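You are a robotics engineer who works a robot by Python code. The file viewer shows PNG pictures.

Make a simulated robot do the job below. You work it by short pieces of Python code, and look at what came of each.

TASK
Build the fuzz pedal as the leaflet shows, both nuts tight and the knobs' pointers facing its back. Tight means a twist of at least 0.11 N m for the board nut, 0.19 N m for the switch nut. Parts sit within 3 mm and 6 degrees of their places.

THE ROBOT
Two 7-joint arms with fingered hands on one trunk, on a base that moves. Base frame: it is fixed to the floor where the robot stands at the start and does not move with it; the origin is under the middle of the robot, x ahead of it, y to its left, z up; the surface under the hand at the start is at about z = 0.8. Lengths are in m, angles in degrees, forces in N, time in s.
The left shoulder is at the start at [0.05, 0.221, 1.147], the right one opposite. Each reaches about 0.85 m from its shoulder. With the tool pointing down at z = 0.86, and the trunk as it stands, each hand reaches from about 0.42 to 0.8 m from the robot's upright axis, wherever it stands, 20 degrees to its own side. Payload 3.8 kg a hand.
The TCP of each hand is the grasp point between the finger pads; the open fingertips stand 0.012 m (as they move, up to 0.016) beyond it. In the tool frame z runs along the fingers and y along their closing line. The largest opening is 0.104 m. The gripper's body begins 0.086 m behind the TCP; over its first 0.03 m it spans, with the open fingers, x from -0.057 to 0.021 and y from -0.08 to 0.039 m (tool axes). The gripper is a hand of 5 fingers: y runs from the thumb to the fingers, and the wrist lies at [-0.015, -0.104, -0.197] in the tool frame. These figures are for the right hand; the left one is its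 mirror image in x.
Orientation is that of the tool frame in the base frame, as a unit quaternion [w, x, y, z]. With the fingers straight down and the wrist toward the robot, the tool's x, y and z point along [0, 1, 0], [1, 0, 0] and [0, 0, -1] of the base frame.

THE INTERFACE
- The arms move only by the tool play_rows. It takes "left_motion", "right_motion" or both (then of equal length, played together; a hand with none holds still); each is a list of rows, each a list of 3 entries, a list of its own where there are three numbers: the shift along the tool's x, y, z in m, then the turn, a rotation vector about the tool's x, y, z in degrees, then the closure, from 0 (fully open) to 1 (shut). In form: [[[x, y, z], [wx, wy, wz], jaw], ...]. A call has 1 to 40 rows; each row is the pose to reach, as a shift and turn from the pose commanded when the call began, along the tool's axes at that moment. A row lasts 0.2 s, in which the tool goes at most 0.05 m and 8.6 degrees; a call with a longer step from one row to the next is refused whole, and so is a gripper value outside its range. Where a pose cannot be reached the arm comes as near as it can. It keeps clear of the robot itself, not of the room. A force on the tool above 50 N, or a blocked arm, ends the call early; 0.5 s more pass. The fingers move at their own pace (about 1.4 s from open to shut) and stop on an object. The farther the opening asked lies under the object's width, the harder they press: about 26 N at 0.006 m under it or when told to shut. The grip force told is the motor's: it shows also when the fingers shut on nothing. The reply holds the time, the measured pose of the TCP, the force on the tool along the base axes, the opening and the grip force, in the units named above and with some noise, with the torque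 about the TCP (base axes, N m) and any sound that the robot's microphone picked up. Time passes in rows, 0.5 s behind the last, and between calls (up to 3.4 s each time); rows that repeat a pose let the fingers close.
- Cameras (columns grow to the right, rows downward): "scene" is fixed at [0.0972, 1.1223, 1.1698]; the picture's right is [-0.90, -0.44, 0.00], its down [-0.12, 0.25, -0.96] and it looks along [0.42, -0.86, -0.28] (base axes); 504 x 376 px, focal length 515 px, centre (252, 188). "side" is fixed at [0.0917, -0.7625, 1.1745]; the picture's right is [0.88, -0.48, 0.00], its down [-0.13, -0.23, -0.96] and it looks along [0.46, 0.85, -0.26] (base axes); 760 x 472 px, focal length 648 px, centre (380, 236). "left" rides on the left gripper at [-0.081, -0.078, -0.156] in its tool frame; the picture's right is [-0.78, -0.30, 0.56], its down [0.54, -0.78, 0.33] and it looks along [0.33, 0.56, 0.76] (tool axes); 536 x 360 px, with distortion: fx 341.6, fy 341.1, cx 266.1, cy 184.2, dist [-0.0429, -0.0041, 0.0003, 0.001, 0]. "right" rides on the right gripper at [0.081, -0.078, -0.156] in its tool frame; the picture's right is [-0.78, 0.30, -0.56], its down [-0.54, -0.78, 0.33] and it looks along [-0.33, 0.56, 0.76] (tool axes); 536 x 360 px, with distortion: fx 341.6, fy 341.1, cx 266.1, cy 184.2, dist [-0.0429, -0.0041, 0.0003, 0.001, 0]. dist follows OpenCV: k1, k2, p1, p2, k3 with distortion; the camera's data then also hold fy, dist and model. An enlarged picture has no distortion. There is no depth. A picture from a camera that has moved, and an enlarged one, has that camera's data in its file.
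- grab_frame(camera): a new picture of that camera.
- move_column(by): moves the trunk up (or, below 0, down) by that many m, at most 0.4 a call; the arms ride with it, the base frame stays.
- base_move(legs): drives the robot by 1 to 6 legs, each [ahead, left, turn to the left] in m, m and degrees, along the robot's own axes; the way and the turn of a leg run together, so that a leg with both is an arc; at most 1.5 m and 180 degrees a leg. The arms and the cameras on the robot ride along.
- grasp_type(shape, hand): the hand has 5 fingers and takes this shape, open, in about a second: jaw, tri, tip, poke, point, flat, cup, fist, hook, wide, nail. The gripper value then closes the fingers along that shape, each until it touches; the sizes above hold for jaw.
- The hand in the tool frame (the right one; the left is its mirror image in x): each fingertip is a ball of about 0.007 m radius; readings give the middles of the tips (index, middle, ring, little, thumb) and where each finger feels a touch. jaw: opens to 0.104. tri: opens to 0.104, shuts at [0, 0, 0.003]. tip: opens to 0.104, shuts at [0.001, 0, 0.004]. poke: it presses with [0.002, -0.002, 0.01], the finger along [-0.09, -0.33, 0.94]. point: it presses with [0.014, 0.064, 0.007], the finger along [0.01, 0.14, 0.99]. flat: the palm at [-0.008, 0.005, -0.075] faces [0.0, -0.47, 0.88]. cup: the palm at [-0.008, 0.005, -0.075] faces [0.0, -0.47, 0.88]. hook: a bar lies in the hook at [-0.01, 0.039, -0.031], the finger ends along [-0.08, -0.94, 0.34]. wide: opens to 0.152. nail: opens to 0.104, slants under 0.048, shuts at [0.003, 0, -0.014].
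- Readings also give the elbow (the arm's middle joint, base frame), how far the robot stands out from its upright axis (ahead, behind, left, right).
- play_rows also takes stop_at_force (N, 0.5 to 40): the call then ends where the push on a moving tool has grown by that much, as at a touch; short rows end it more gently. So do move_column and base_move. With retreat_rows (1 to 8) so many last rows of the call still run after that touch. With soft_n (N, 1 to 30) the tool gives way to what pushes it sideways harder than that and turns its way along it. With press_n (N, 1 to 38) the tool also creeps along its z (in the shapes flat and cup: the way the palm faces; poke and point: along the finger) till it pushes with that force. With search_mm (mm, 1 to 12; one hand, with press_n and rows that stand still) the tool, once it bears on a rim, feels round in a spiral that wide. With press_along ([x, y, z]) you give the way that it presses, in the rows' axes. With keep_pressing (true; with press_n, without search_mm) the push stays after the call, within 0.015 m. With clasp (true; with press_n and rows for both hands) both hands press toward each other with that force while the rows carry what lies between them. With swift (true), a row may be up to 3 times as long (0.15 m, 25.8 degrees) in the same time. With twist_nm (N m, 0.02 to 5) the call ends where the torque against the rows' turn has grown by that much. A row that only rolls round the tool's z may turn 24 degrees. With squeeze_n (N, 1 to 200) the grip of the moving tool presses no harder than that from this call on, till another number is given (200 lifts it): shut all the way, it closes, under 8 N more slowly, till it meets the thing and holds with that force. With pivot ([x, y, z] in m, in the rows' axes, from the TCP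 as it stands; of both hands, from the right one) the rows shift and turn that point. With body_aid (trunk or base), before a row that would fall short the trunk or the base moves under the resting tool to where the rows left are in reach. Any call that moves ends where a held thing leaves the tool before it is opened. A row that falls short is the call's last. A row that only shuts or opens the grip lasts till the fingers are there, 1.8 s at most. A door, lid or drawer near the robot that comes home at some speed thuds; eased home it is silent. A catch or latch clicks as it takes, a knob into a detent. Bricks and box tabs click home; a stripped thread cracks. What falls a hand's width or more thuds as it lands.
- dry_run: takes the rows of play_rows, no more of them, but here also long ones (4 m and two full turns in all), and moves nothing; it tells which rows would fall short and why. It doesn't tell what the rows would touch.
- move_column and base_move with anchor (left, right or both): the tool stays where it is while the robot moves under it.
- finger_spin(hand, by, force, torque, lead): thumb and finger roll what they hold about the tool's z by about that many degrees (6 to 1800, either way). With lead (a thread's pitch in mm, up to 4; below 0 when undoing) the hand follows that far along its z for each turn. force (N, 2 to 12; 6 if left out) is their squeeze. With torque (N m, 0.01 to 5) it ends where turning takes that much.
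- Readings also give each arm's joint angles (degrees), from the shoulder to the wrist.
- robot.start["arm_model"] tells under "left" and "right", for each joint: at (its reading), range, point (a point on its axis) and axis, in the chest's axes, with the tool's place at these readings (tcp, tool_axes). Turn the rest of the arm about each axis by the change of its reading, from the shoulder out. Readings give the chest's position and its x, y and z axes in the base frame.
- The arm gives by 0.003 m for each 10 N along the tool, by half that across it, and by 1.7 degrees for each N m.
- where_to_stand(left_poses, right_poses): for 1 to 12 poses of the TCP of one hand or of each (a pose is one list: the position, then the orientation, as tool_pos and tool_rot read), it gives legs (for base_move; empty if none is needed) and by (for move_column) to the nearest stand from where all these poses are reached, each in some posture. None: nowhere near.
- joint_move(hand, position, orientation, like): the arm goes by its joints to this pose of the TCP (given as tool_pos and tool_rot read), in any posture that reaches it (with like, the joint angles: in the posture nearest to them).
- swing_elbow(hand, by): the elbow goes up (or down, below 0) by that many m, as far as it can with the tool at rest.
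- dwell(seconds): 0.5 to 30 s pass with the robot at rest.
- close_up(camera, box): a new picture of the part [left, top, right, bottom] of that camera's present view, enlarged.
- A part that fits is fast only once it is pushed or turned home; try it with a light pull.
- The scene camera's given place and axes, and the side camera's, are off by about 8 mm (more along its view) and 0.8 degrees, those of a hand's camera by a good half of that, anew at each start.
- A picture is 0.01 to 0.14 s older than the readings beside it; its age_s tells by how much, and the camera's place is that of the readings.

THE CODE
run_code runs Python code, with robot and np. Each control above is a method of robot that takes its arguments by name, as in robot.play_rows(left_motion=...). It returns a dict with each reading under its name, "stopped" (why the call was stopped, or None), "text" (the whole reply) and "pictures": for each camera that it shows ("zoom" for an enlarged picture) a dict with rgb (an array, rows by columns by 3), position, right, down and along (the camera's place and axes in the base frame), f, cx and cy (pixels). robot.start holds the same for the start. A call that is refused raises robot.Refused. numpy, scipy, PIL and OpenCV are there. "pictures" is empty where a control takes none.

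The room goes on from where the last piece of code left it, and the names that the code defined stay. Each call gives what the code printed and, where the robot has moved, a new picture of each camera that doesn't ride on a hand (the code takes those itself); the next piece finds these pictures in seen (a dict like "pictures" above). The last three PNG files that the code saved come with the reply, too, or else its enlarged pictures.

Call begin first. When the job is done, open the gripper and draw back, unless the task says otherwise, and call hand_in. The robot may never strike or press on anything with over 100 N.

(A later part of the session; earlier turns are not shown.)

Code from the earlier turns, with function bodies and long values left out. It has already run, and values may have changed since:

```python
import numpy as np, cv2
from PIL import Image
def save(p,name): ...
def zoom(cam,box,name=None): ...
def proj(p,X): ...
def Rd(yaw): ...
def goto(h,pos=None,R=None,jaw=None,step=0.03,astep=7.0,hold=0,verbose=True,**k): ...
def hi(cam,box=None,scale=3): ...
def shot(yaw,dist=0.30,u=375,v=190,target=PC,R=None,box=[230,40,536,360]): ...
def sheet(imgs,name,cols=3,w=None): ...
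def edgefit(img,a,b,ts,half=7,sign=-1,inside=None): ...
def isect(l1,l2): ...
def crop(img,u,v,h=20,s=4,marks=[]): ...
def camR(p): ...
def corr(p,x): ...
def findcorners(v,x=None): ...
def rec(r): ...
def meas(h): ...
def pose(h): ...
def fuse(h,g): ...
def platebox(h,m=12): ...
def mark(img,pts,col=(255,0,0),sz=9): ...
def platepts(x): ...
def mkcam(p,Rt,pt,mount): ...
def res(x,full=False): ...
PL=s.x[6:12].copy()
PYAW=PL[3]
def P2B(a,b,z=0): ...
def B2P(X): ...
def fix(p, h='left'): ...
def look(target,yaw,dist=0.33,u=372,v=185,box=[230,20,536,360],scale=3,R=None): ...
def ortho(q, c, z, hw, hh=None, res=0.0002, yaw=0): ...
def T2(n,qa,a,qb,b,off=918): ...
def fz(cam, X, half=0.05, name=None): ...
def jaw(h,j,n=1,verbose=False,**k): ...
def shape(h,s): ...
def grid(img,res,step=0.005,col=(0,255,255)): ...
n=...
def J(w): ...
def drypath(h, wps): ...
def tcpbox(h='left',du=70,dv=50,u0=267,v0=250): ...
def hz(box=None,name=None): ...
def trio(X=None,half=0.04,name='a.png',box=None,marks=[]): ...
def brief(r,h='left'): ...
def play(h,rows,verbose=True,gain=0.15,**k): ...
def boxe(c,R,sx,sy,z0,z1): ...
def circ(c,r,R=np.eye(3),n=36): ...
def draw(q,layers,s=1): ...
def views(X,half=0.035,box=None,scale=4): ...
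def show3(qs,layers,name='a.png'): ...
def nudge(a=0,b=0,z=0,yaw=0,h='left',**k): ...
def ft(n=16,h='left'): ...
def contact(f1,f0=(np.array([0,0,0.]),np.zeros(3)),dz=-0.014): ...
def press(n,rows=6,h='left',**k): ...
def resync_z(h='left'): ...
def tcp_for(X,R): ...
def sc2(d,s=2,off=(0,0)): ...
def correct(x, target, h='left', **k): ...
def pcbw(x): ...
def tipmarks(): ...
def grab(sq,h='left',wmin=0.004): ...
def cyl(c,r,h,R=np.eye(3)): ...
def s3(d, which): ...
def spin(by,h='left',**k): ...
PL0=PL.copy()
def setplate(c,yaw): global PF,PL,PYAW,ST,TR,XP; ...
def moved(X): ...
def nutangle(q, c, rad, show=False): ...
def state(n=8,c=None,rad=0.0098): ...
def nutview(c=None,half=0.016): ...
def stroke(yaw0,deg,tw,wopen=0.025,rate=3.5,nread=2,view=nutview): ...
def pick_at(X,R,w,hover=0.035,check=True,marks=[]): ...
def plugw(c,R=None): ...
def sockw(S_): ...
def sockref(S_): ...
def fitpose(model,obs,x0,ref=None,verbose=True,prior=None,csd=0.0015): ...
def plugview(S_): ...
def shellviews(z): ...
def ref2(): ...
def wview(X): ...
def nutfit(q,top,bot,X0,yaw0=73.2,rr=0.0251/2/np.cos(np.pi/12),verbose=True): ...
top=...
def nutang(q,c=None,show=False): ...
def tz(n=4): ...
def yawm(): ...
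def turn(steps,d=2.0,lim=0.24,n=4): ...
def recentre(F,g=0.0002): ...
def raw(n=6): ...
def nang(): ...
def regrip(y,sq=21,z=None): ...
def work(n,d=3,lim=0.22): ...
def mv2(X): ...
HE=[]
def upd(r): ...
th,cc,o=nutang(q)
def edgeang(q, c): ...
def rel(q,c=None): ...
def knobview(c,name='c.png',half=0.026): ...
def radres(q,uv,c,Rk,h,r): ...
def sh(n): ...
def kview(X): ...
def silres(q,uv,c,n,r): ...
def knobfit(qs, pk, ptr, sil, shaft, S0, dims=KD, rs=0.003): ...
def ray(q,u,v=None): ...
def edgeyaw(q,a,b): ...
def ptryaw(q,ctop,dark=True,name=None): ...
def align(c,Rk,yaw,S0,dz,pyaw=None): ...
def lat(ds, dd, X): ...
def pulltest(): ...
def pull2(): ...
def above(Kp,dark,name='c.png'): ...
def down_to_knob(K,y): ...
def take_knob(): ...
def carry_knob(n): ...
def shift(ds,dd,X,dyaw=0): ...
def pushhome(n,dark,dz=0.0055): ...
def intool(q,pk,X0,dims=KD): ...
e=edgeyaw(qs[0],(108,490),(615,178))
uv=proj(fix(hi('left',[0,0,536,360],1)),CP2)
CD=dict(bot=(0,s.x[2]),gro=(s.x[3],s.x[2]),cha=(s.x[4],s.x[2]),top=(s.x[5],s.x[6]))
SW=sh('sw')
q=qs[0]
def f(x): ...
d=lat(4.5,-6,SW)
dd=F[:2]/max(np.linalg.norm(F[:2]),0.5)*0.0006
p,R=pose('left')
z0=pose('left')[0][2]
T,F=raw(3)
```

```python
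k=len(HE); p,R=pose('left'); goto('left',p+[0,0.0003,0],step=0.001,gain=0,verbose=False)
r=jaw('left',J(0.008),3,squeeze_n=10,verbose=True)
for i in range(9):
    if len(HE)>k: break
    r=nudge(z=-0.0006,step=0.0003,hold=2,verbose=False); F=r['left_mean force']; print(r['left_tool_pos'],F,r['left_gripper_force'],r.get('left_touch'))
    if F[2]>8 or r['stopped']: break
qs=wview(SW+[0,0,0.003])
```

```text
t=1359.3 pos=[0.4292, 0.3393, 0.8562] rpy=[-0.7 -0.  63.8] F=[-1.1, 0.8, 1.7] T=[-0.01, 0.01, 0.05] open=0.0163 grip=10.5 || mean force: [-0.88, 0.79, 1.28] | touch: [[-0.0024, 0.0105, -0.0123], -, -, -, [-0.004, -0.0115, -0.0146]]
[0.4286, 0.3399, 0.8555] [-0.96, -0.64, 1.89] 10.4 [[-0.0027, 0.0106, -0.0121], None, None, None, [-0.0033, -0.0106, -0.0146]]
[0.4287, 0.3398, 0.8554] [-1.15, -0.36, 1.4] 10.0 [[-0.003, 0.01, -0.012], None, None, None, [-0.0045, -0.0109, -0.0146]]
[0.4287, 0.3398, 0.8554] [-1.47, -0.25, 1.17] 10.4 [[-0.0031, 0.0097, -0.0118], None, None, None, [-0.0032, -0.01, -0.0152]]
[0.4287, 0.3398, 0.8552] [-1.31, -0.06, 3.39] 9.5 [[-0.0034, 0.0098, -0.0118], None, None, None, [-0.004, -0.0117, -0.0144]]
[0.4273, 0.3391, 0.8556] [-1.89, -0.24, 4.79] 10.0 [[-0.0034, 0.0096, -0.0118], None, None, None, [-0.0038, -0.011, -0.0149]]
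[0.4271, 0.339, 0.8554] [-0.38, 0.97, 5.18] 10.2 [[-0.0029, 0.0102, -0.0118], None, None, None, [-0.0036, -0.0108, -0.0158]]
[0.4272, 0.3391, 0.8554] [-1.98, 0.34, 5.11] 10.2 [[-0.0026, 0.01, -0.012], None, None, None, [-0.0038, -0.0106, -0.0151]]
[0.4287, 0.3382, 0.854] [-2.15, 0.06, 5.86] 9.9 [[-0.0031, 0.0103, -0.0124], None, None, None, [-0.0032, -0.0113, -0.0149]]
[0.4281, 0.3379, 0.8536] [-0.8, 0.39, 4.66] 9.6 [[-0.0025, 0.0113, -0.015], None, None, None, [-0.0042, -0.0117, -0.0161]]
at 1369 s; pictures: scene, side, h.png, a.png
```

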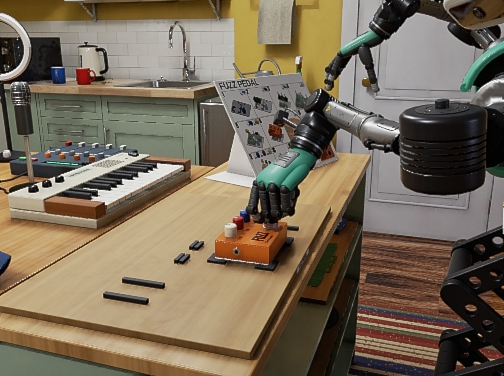

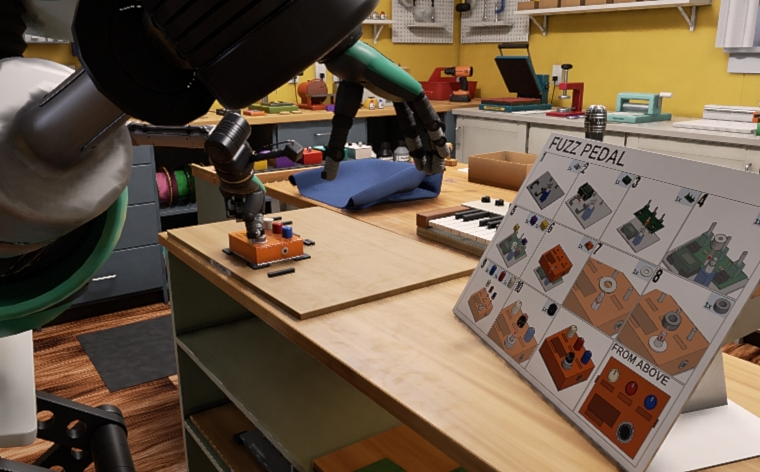

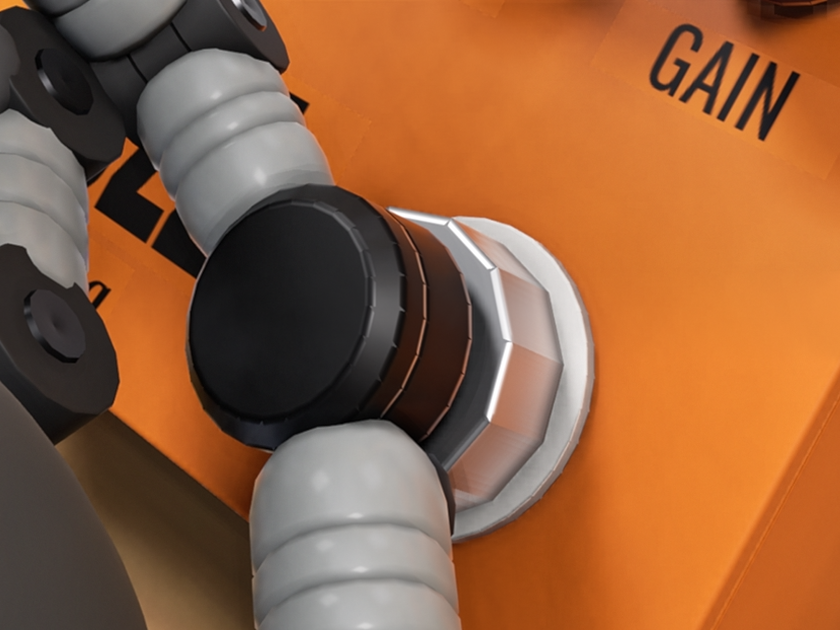

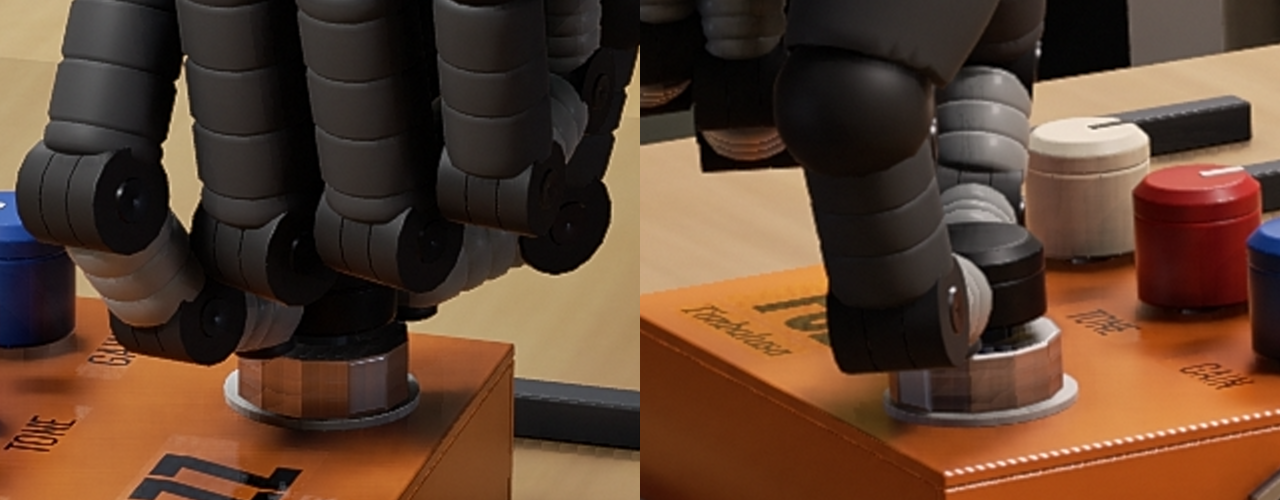

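```python
nudge(z=0.0025,step=0.0008,verbose=False)
r=jaw('left',J(0.031),4,verbose=True,squeeze_n=5); fuse('left',0.5)
r=nudge(z=0.055,step=0.005,hold=1)
a=fz('scene',SW,0.03); b=fz('side',SW,0.03); sheet([draw(a,[],2)[126:626,184:824],draw(b,[],2)[222:722,440:1080]],'b.png',2)
r=shape('left','poke'); print(r['left_fingertips'],r['left_opening'])
PK=np.array([-0.002,-0.002,0.01]); R=Rd(64); CTOP=SW+[0,0,0.006]
r=goto('left',CTOP+[0,0,0.005]-R@PK,R,step=0.004,hold=2,stop_at_force=2); print(r['left_fingertips'])
qs=kview(SW+[0,0,0.003])
```

```text
SOUND 1372.1 ['heard: snap']
t=1372.1 pos=[0.4294, 0.341, 0.8543] rpy=[-0.7 -0.4 63.9] F=[0.0, 0.2, -0.3] T=[0.02, 0.0, 0.0] open=0.031 grip=0.1 || mean force: [-0.31, -0.12, 0.1] | heard: snap
t=1374.6 pos=[0.4272, 0.3384, 0.9087] rpy=[-0.8 -0.4 63.9] F=[-0.2, -1.2, -0.2] T=[0.04, 0.03, 0.0] open=0.031 grip=0.0
[[-0.0018, 0.0018, 0.0041], [0.0084, -0.004, -0.0453], [0.0251, -0.0062, -0.0523], [0.0379, -0.0084, -0.0567], [-0.013, 0.0004, -0.036]] 0.0
t=1377.8 pos=[0.4301, 0.3395, 0.8912] rpy=[ 0.2 -0.1 63.8] F=[0.9, -0.4, -1.0] T=[0.02, -0.02, 0.01] open=0.0 grip=0.1 || mean force: [0.14, -0.01, 0.22]
[[-0.0039, -0.0002, 0.0027], [0.0093, -0.0048, -0.0473], [0.0242, -0.0059, -0.0555], [0.0367, -0.0098, -0.0618], [-0.0073, -0.0031, -0.0408]]
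at 1378 s; pictures: scene, side, b.png, h.png, a.png
```

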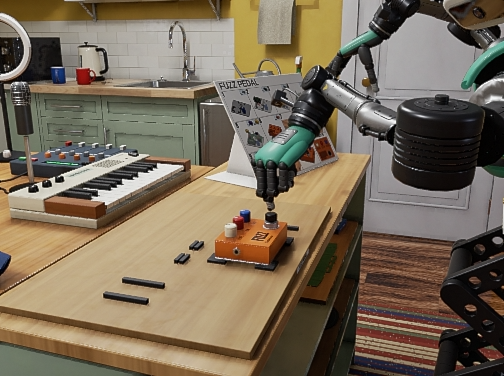

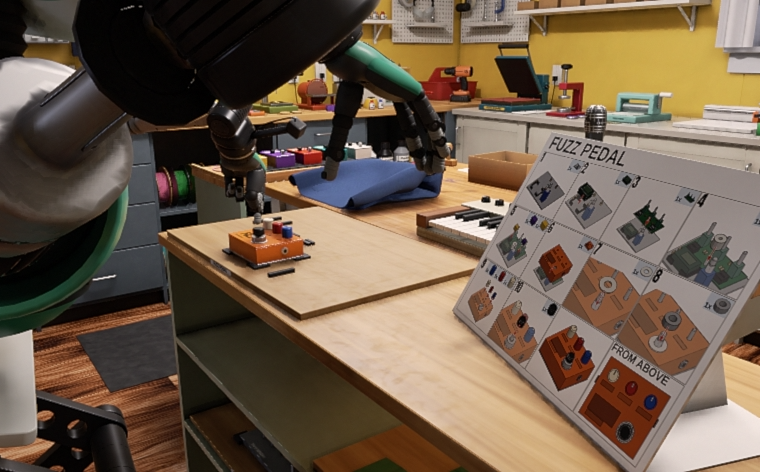

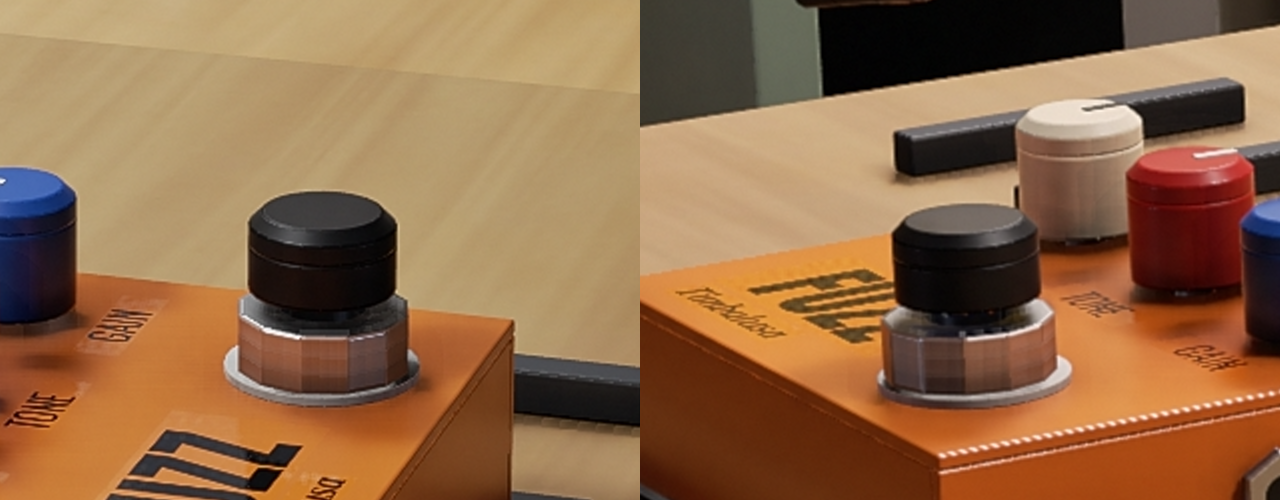

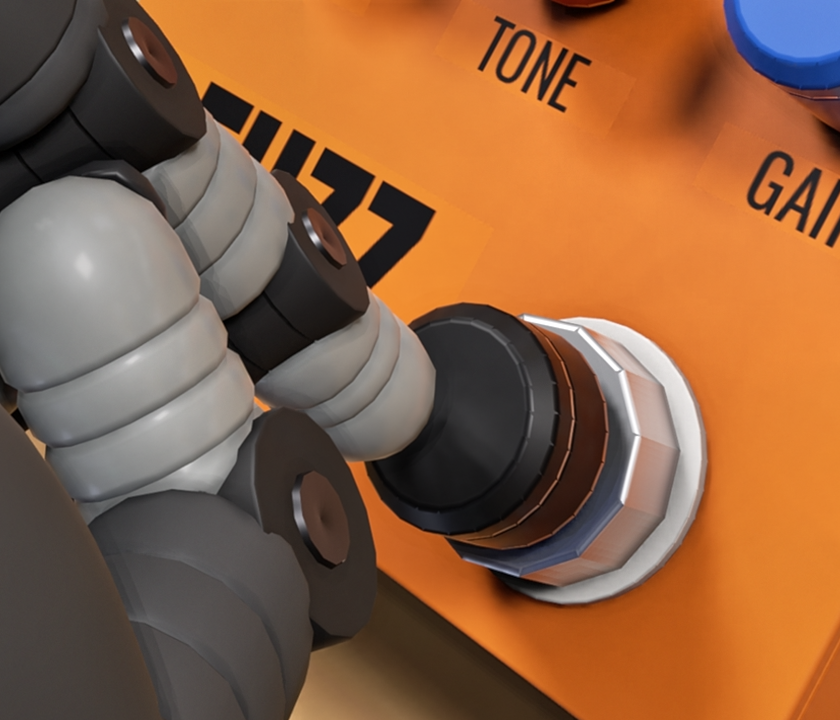

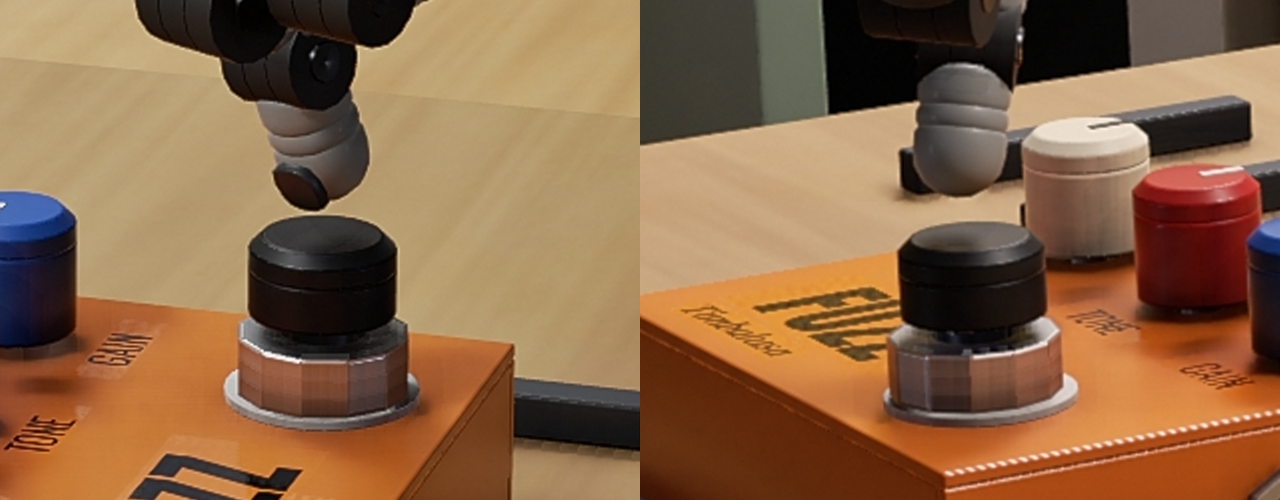

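```python
r=nudge(z=0.03,step=0.005,verbose=False)
r=shape('left','tip'); r=jaw('left',J(0.034),5,squeeze_n=6)
R=Rd(75); X=SW+[0,0,0.001]
r=goto('left',tcp_for(X+[0,0,0.02],R),R,step=0.006,astep=3,hold=2,verbose=False)
r=goto('left',tcp_for(X,R),R,step=0.002,hold=2,stop_at_force=2)
qs=kview(SW+[0,0,0.003]); p,R=pose('left')
c=p+R@np.array([0.0004,-0.0005,0.0105]); L=sum([circ(c+[0,0,h],r_) for h,r_ in CD.values()],[])
Image.fromarray(draw(qs[0],[(L,(0,255,0))],1)).save('h.png')
```

```text
t=1388.4 pos=[0.4314, 0.3365, 0.8734] rpy=[-0.1  0.1 75.2] F=[-0.3, 0.9, -0.1] T=[0.02, -0.05, -0.03] open=0.0351 grip=0.0 || mean force: [0.37, -0.11, 0.13]
at 1388 s; pictures: scene, side, a.png, h.png
```

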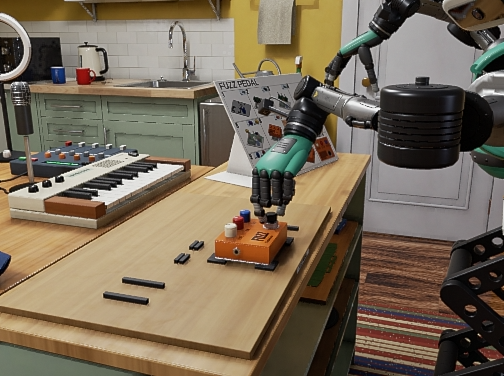

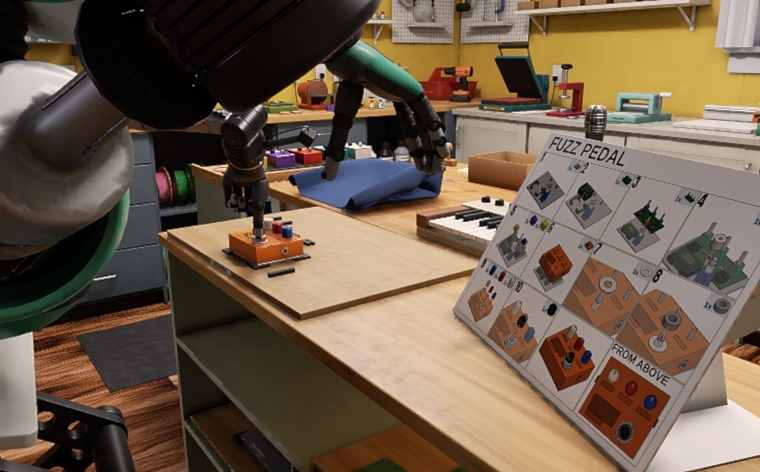

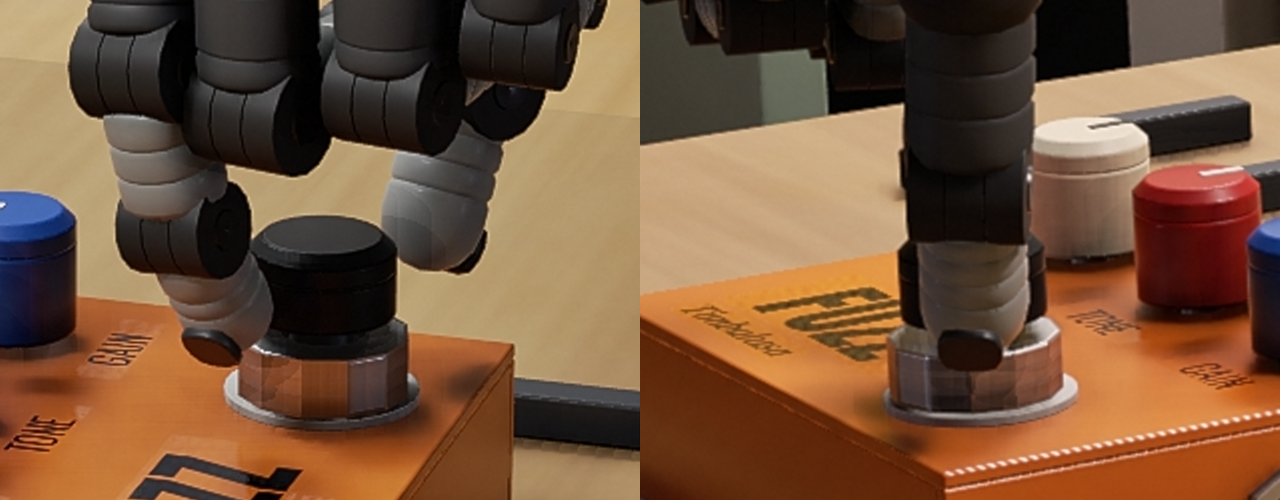

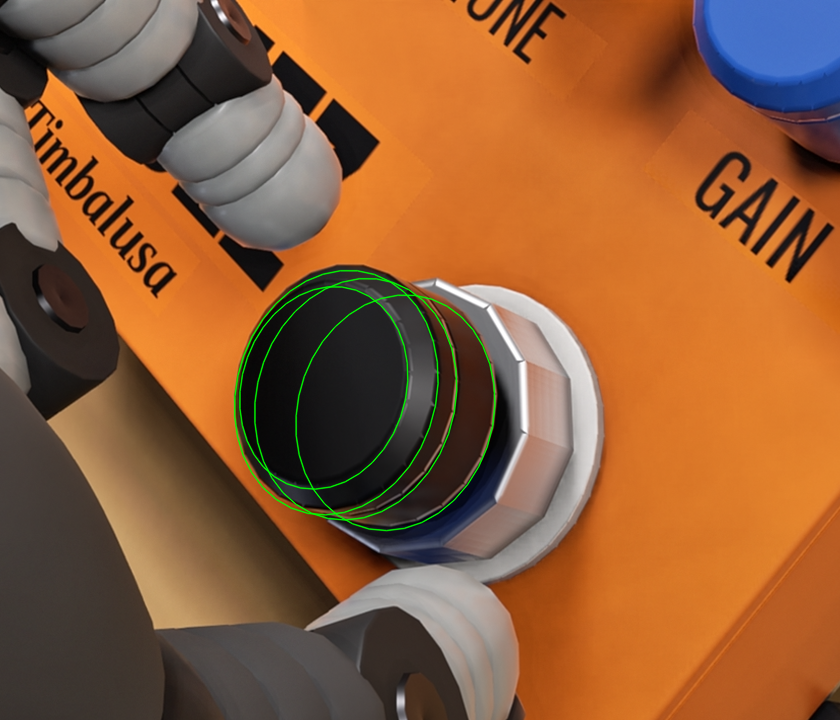

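```python
r=jaw('left',J(0.014),5,squeeze_n=6,verbose=True)
for i in range(6):
    r=nudge(z=0.0007,step=0.0007,hold=3,verbose=False); F=r['left_mean force']; print('  pull',r['left_tool_pos'][2],F,r['left_gripper_force'],r.get('left_touch'))
    if F[2]<-1.4 or r['stopped']: break
qs=kview(SW+[0,0,0.003])
r=jaw('left',J(0.036),4,squeeze_n=6,verbose=True)
r=nudge(z=0.05,step=0.005,hold=1)
a=fz('scene',SW,0.03); b=fz('side',SW,0.03); sheet([draw(a,[],2)[126:626,184:824],draw(b,[],2)[222:722,440:1080]],'b.png',2)
```

```text
t=1390.4 pos=[0.4315, 0.3366, 0.8734] rpy=[-0.1  0.1 75.2] F=[0.3, 0.8, 0.2] T=[0.02, 0.04, -0.01] open=0.0204 grip=6.2 || mean force: [-0.03, 0.15, -0.05] | touch: [[-0.0008, 0.011, 0.0041], -, -, -, [0.0008, -0.0108, 0.0034]]
  pull 0.8734 [-0.18, 0.42, -0.45] 5.9 [[0.0003, 0.0112, 0.0041], None, None, None, [0.0001, -0.0108, 0.0028]]
  pull 0.8754 [-0.46, -0.56, -1.82] 6.3 [[0.0006, 0.0112, 0.0042], None, None, None, [-0.0003, -0.0108, 0.0037]]
t=1394.4 pos=[0.4307, 0.3369, 0.8754] rpy=[-0.1  0.1 75.2] F=[0.4, -0.2, -0.4] T=[0.0, 0.0, 0.04] open=0.0367 grip=0.0 || mean force: [0.13, 0.07, -0.72]
t=1396.8 pos=[0.4303, 0.337, 0.9253] rpy=[-0.1  0.1 75.2] F=[0.0, -1.1, -0.3] T=[0.0, 0.01, 0.01] open=0.0367 grip=0.0
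at 1397 s; pictures: scene, side, h.png, a.png, b.png
```

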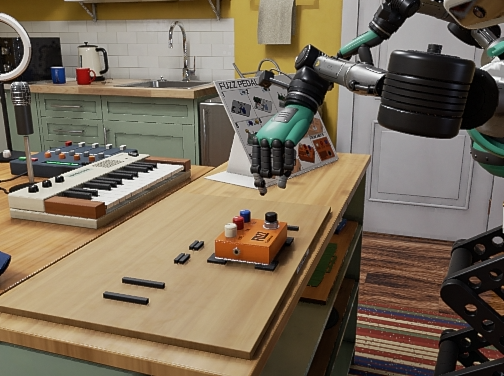

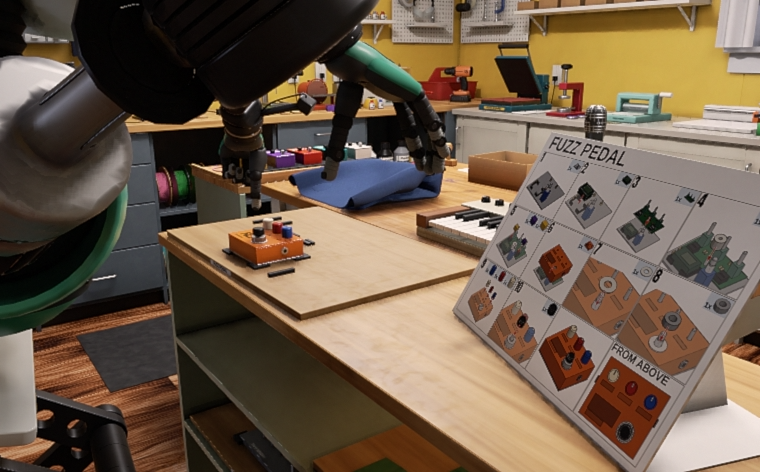

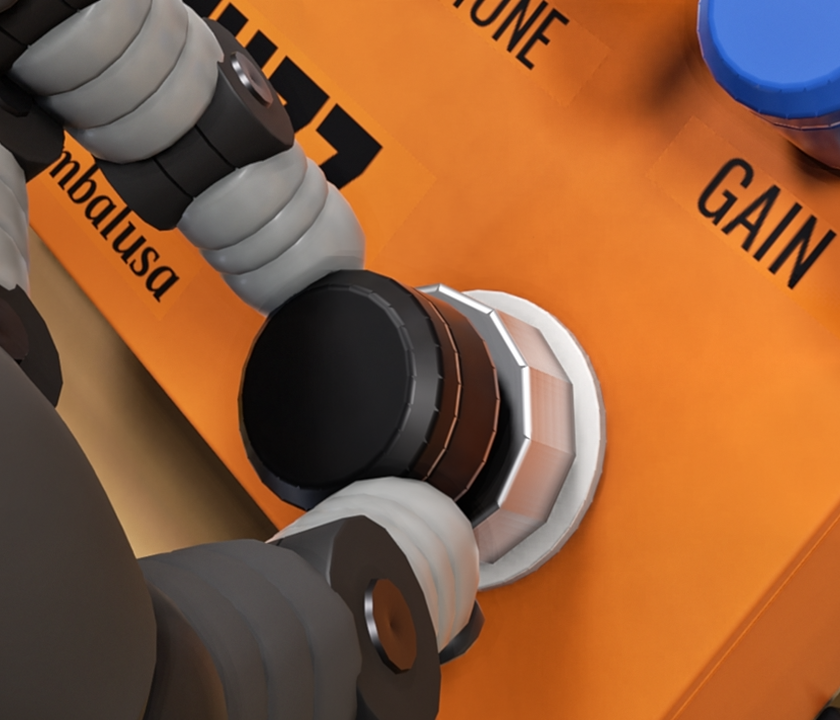

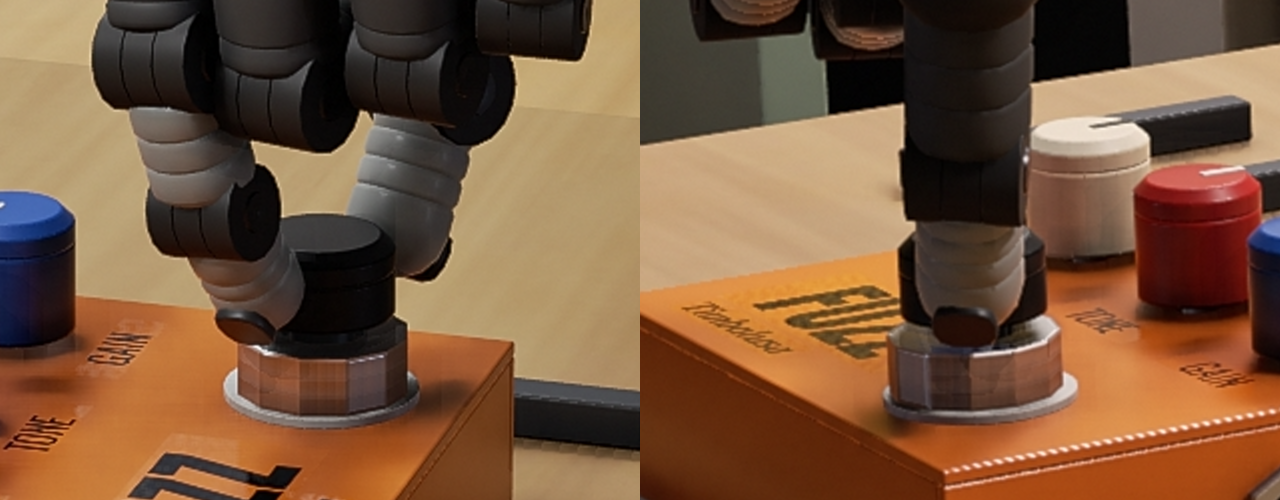

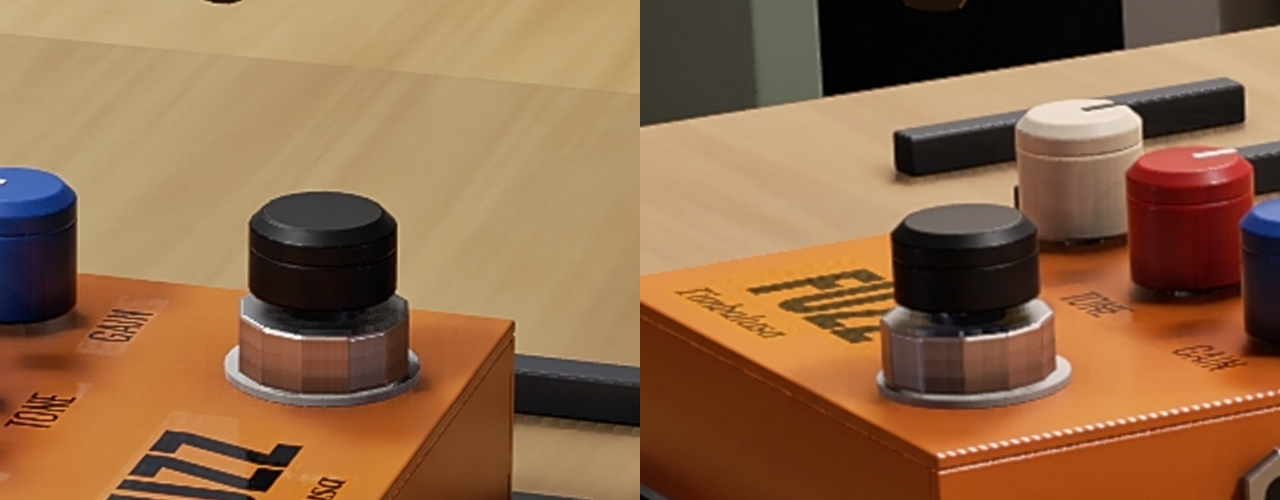

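```python
q=look(P2B(0.005,0,0.04),45,dist=0.27,u=350,v=170,box=[230,50,480,290],scale=4)
save(q,'h.png')
top=ortho(q,P2B(0,0,0.0537),0.8189+0.0537,0.085,0.07,0.0002,PYAW); Image.fromarray(top).save('a.png')
for n,dark in(('sL',True),('sM',False),('sR',False)):
    X=sh(n)+[0,0,0.0065]; uv=proj(q,X)/4+[230,50]; z=fix(zoom('left',[uv[0]-45,uv[1]-30,uv[0]+45,uv[1]+30])); print(n,round(ptryaw(z,X,dark,n+'.tmp.jpg'),2))
X=P2B(-0.0265,-0.028,0.0432); uv=proj(q,X)/4+[230,50]; z=fix(zoom('left',[uv[0]-45,uv[1]-30,uv[0]+45,uv[1]+30]))
e,n,o=edgeang(z,X); print('front edge',e,n); Image.fromarray(o).save('c.png')
```

```text
Traceback (most recent call last):
  File "code197", line 1, in <module>
    q=look(P2B(0.005,0,0.04),45,dist=0.27,u=350,v=170,box=[230,50,480,290],scale=4)
  File "code22", line 11, in look
    t=dry('left',pos,R)['text']; assert t.startswith('every'),t
                                        ~~~~~~~~~~~~^^^^^^^^^
AssertionError: left hand would fall short: row 4 (row 4: joint 4 at its end (1 is at the shoulder); short by 0.006 m and 3.0 degrees; the last pose is in reach with the trunk moved by 0.05 m; with body_aid the robot looks for a place from which the rows are in reach)
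left fingertips at the last pose, as now bent (base frame): [[0.399, 0.381, 0.93], [0.373, 0.368, 0.982], [0.359, 0.377, 0.989], [0.35, 0.384, 0.996], [0.363, 0.345, 0.931]]
at 1397 s; pictures: scene, side
```

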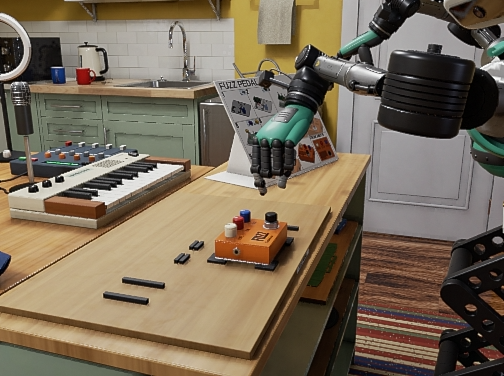

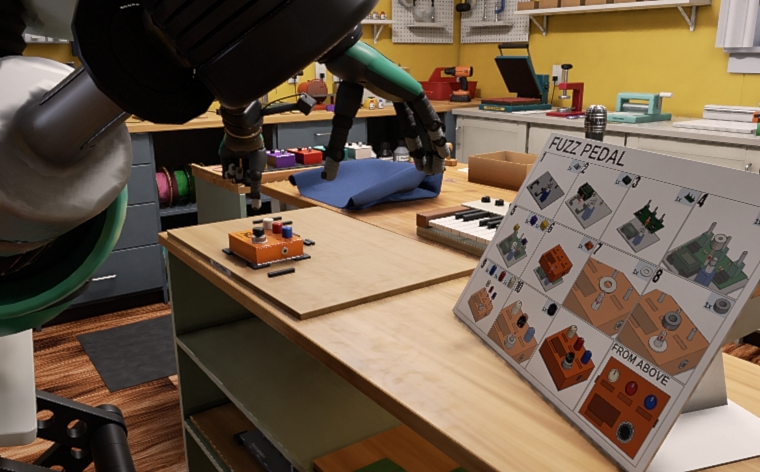

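```python
r=jaw('left',J(0.06),4)
B=[200,90,470,340]; q=fix(hi('left',B,4))
top=ortho(q,P2B(0,0,0.0537),0.8189+0.0537,0.085,0.07,0.0002,PYAW); Image.fromarray(top).save('a.png')
for n,dark in(('sL',True),('sM',False),('sR',False)):
    X=sh(n)+[0,0,0.0065]; uv=proj(q,X)/4+B[:2]; z=fix(zoom('left',[uv[0]-45,uv[1]-30,uv[0]+45,uv[1]+30])); print(n,round(ptryaw(z,X,dark),2))
X=P2B(-0.0265,-0.028,0.0432); uv=proj(q,X)/4+B[:2]; z=fix(zoom('left',[uv[0]-45,uv[1]-30,uv[0]+45,uv[1]+30]))
e,n,o=edgeang(z,X); print('front edge',e,n); Image.fromarray(o).save('c.png'); save(q,'h.png')
```

```text
sL 8.99
sM 4.65
sR 9.01
front edge 7.732884624019986 49
at 1398 s; pictures: scene, side, a.png, c.png, h.png
```

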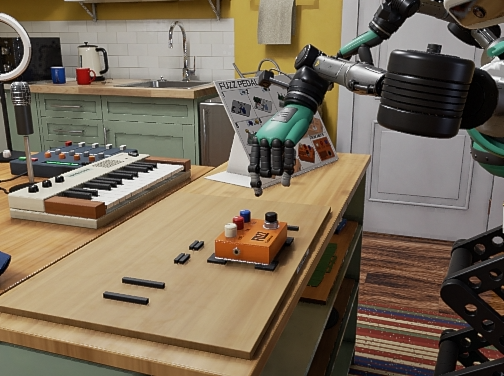

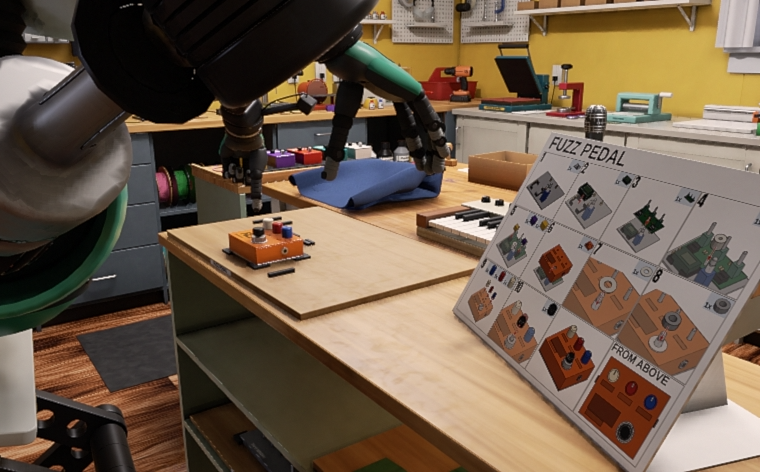

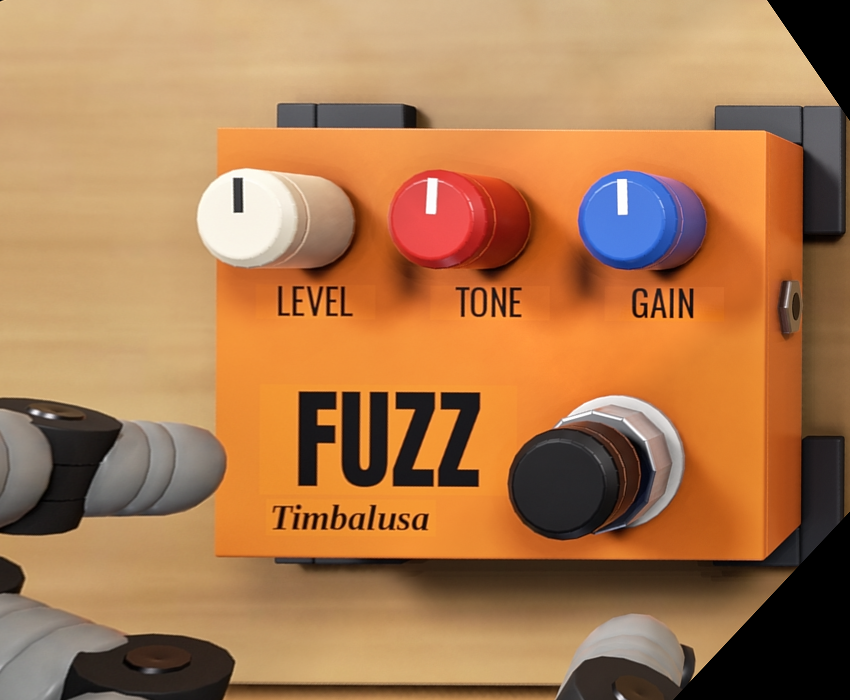

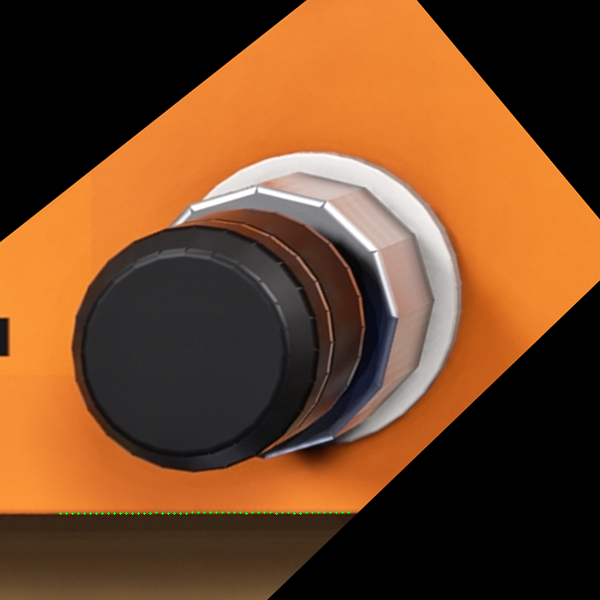

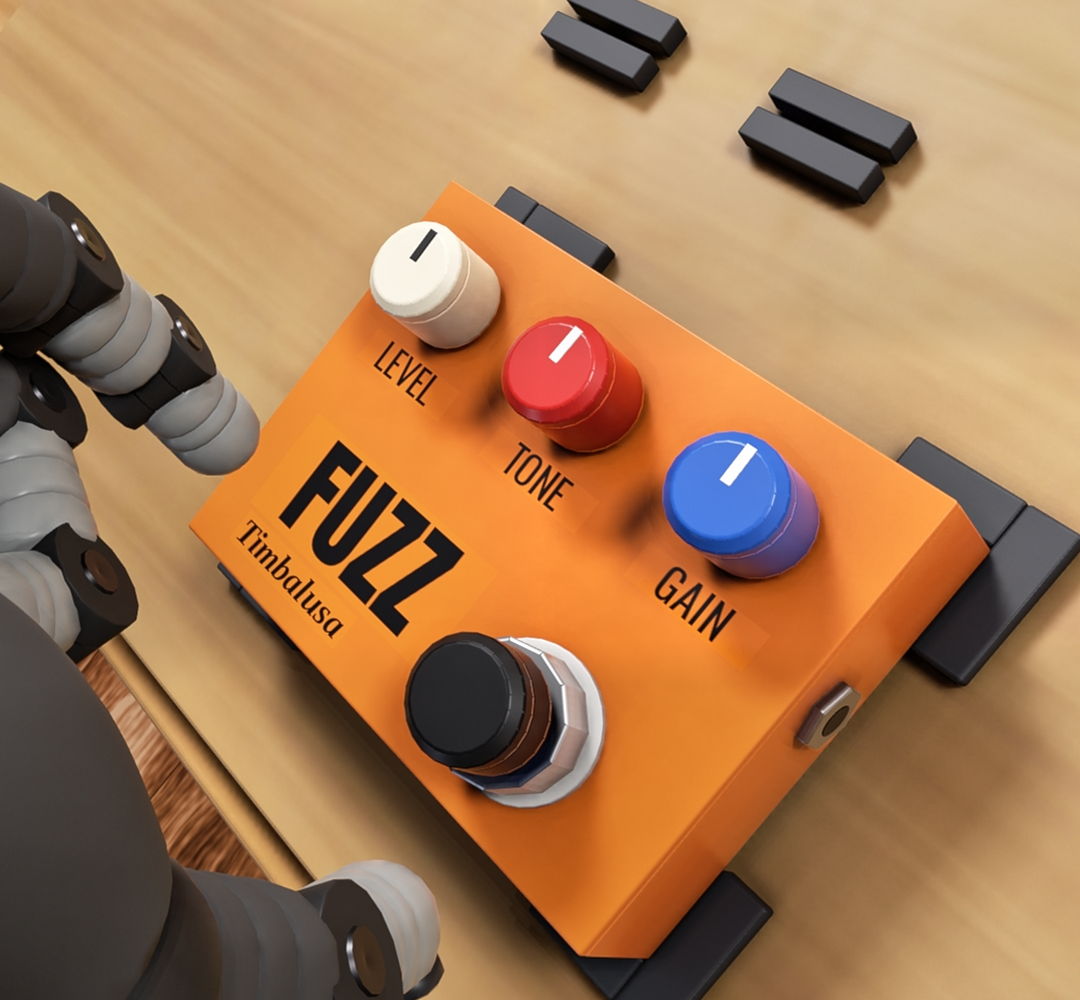

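```python
p,R=pose('left'); t=np.array([0.44,0.44,1.04]); Rn=Rd(30)
d=drypath('left',[(np.r_[0.45,0.37,0.98],Rd(55)),(t,Rn)]); print(d)
if d.startswith('every'):
    goto('left',np.r_[0.45,0.37,0.98],Rd(55),jaw=0.0,step=0.015,astep=4,verbose=False); r=goto('left',t,Rn,step=0.02,astep=4,hold=3)
else:
    r=goto('left',p+[0.03,0.03,0.07],jaw=0.0,step=0.015,hold=3)
r=upd(robot.dwell(seconds=3)); print(brief(r),r['right_opening'],r['right_tool_pos'])
s1=robot.grab_frame(camera='scene')['pictures']['scene']; s2=robot.grab_frame(camera='side')['pictures']['side']
sheet([robot.start['pictures']['scene']['rgb'],s1['rgb']],'a.png',2); sheet([robot.start['pictures']['side']['rgb'],s2['rgb']],'b.png',2)
a=fz('scene',P2B(0,0,0.02),0.085); b=fz('side',P2B(0,0,0.02),0.085); sheet([a['rgb'],b['rgb']],'c.png',2)
print('pedal since start of build, mm',np.round((PL[:2]-PL0[:2])*1000,1),'deg',round(PL[3]-PL0[3],2))
```

```text
every row is in reach
t=1401.8 pos=[0.4398, 0.439, 1.0392] rpy=[-0.  -0.2 29.9] F=[0.4, 0.4, 0.2] T=[-0.01, 0.06, 0.02] open=0.0985 grip=0.1 || mean force: [0.17, 0.32, 0.38]
t=1404.8 pos=[0.4397, 0.439, 1.039] rpy=[-0.1 -0.1 30. ] F=[0.1, -0.2, 0.4] T=[-0.04, 0.01, -0.01] open=0.0985 grip=0.1 || mean force: [0.08, 0.0, 0.05] 0.104 [0.4255, -0.1358, 1.0533]
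pedal since start of build, mm [  6.2 -13.1] deg 1.19
at 1405 s; pictures: scene, side, a.png, b.png, c.png
```

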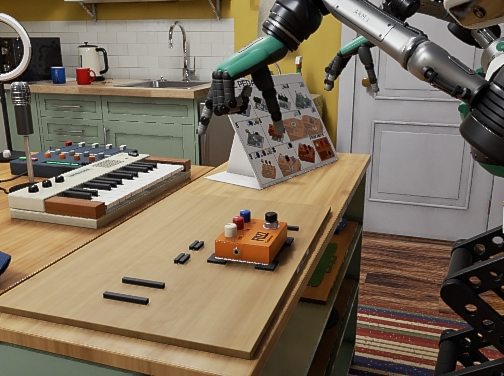

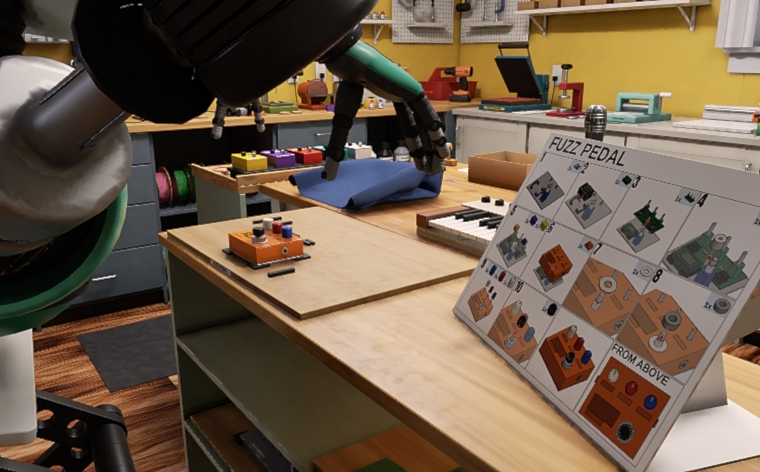

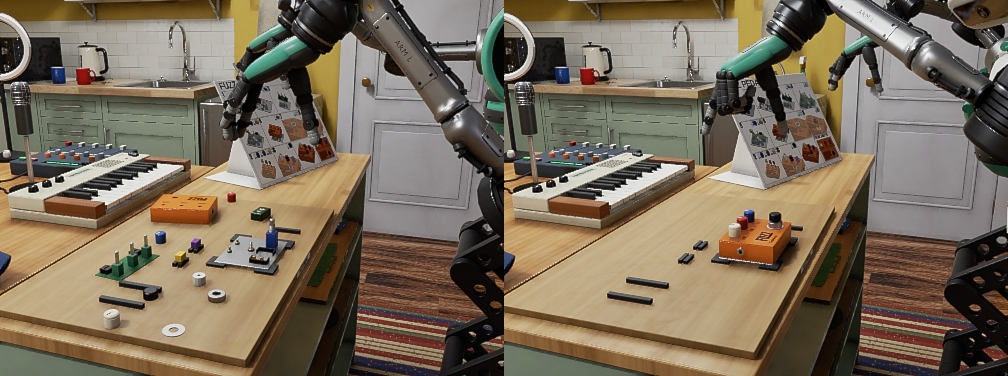

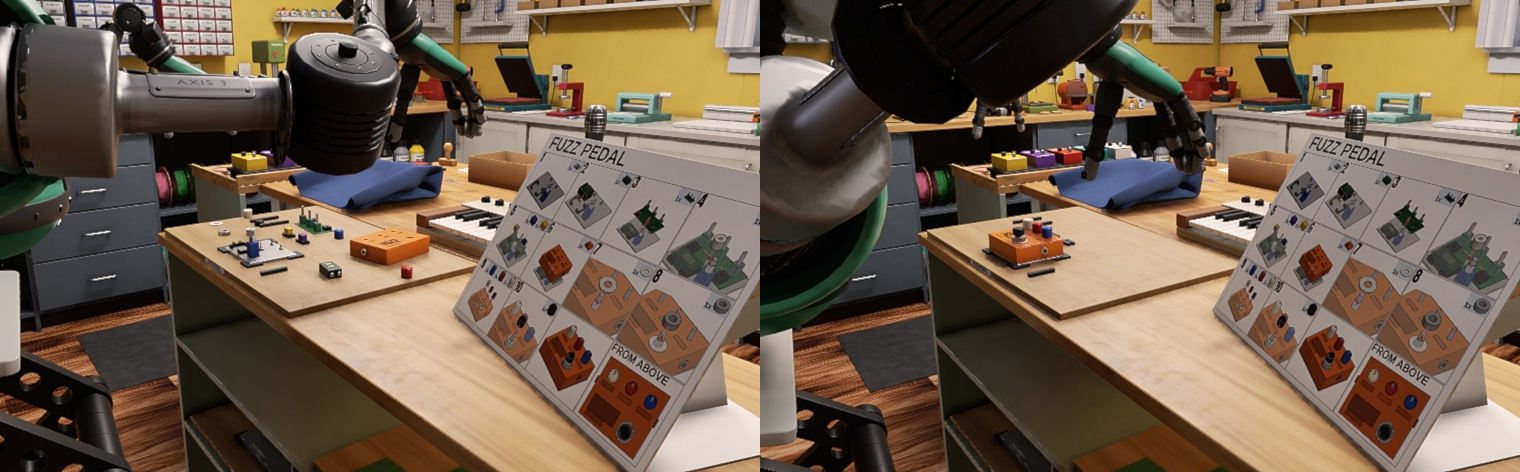

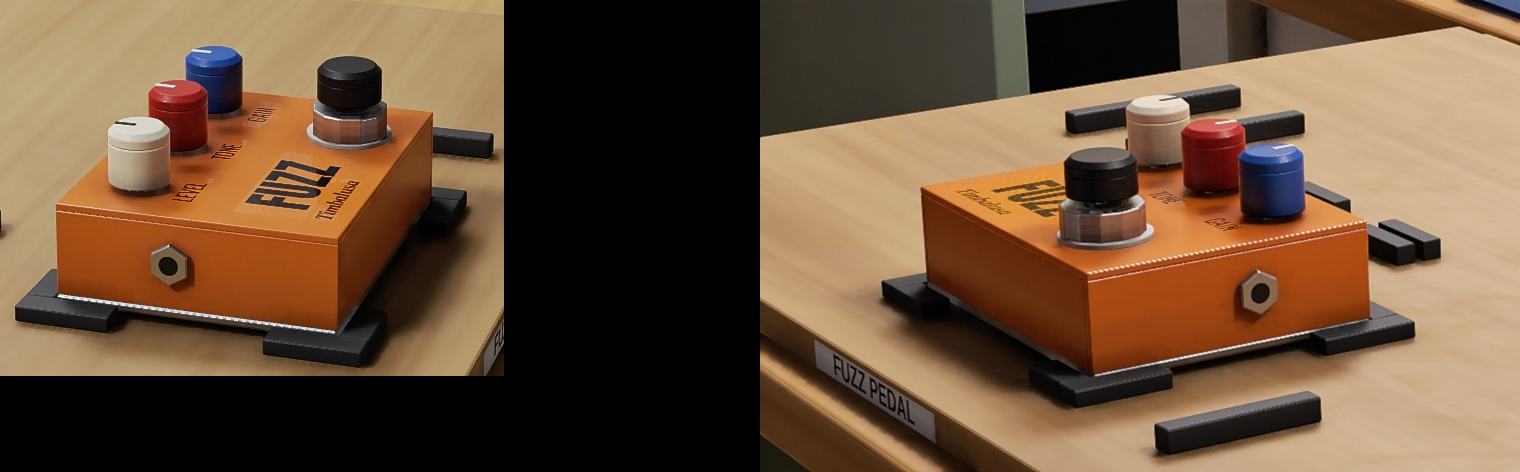

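Request:
hand_in()

```text
Handed in.
```

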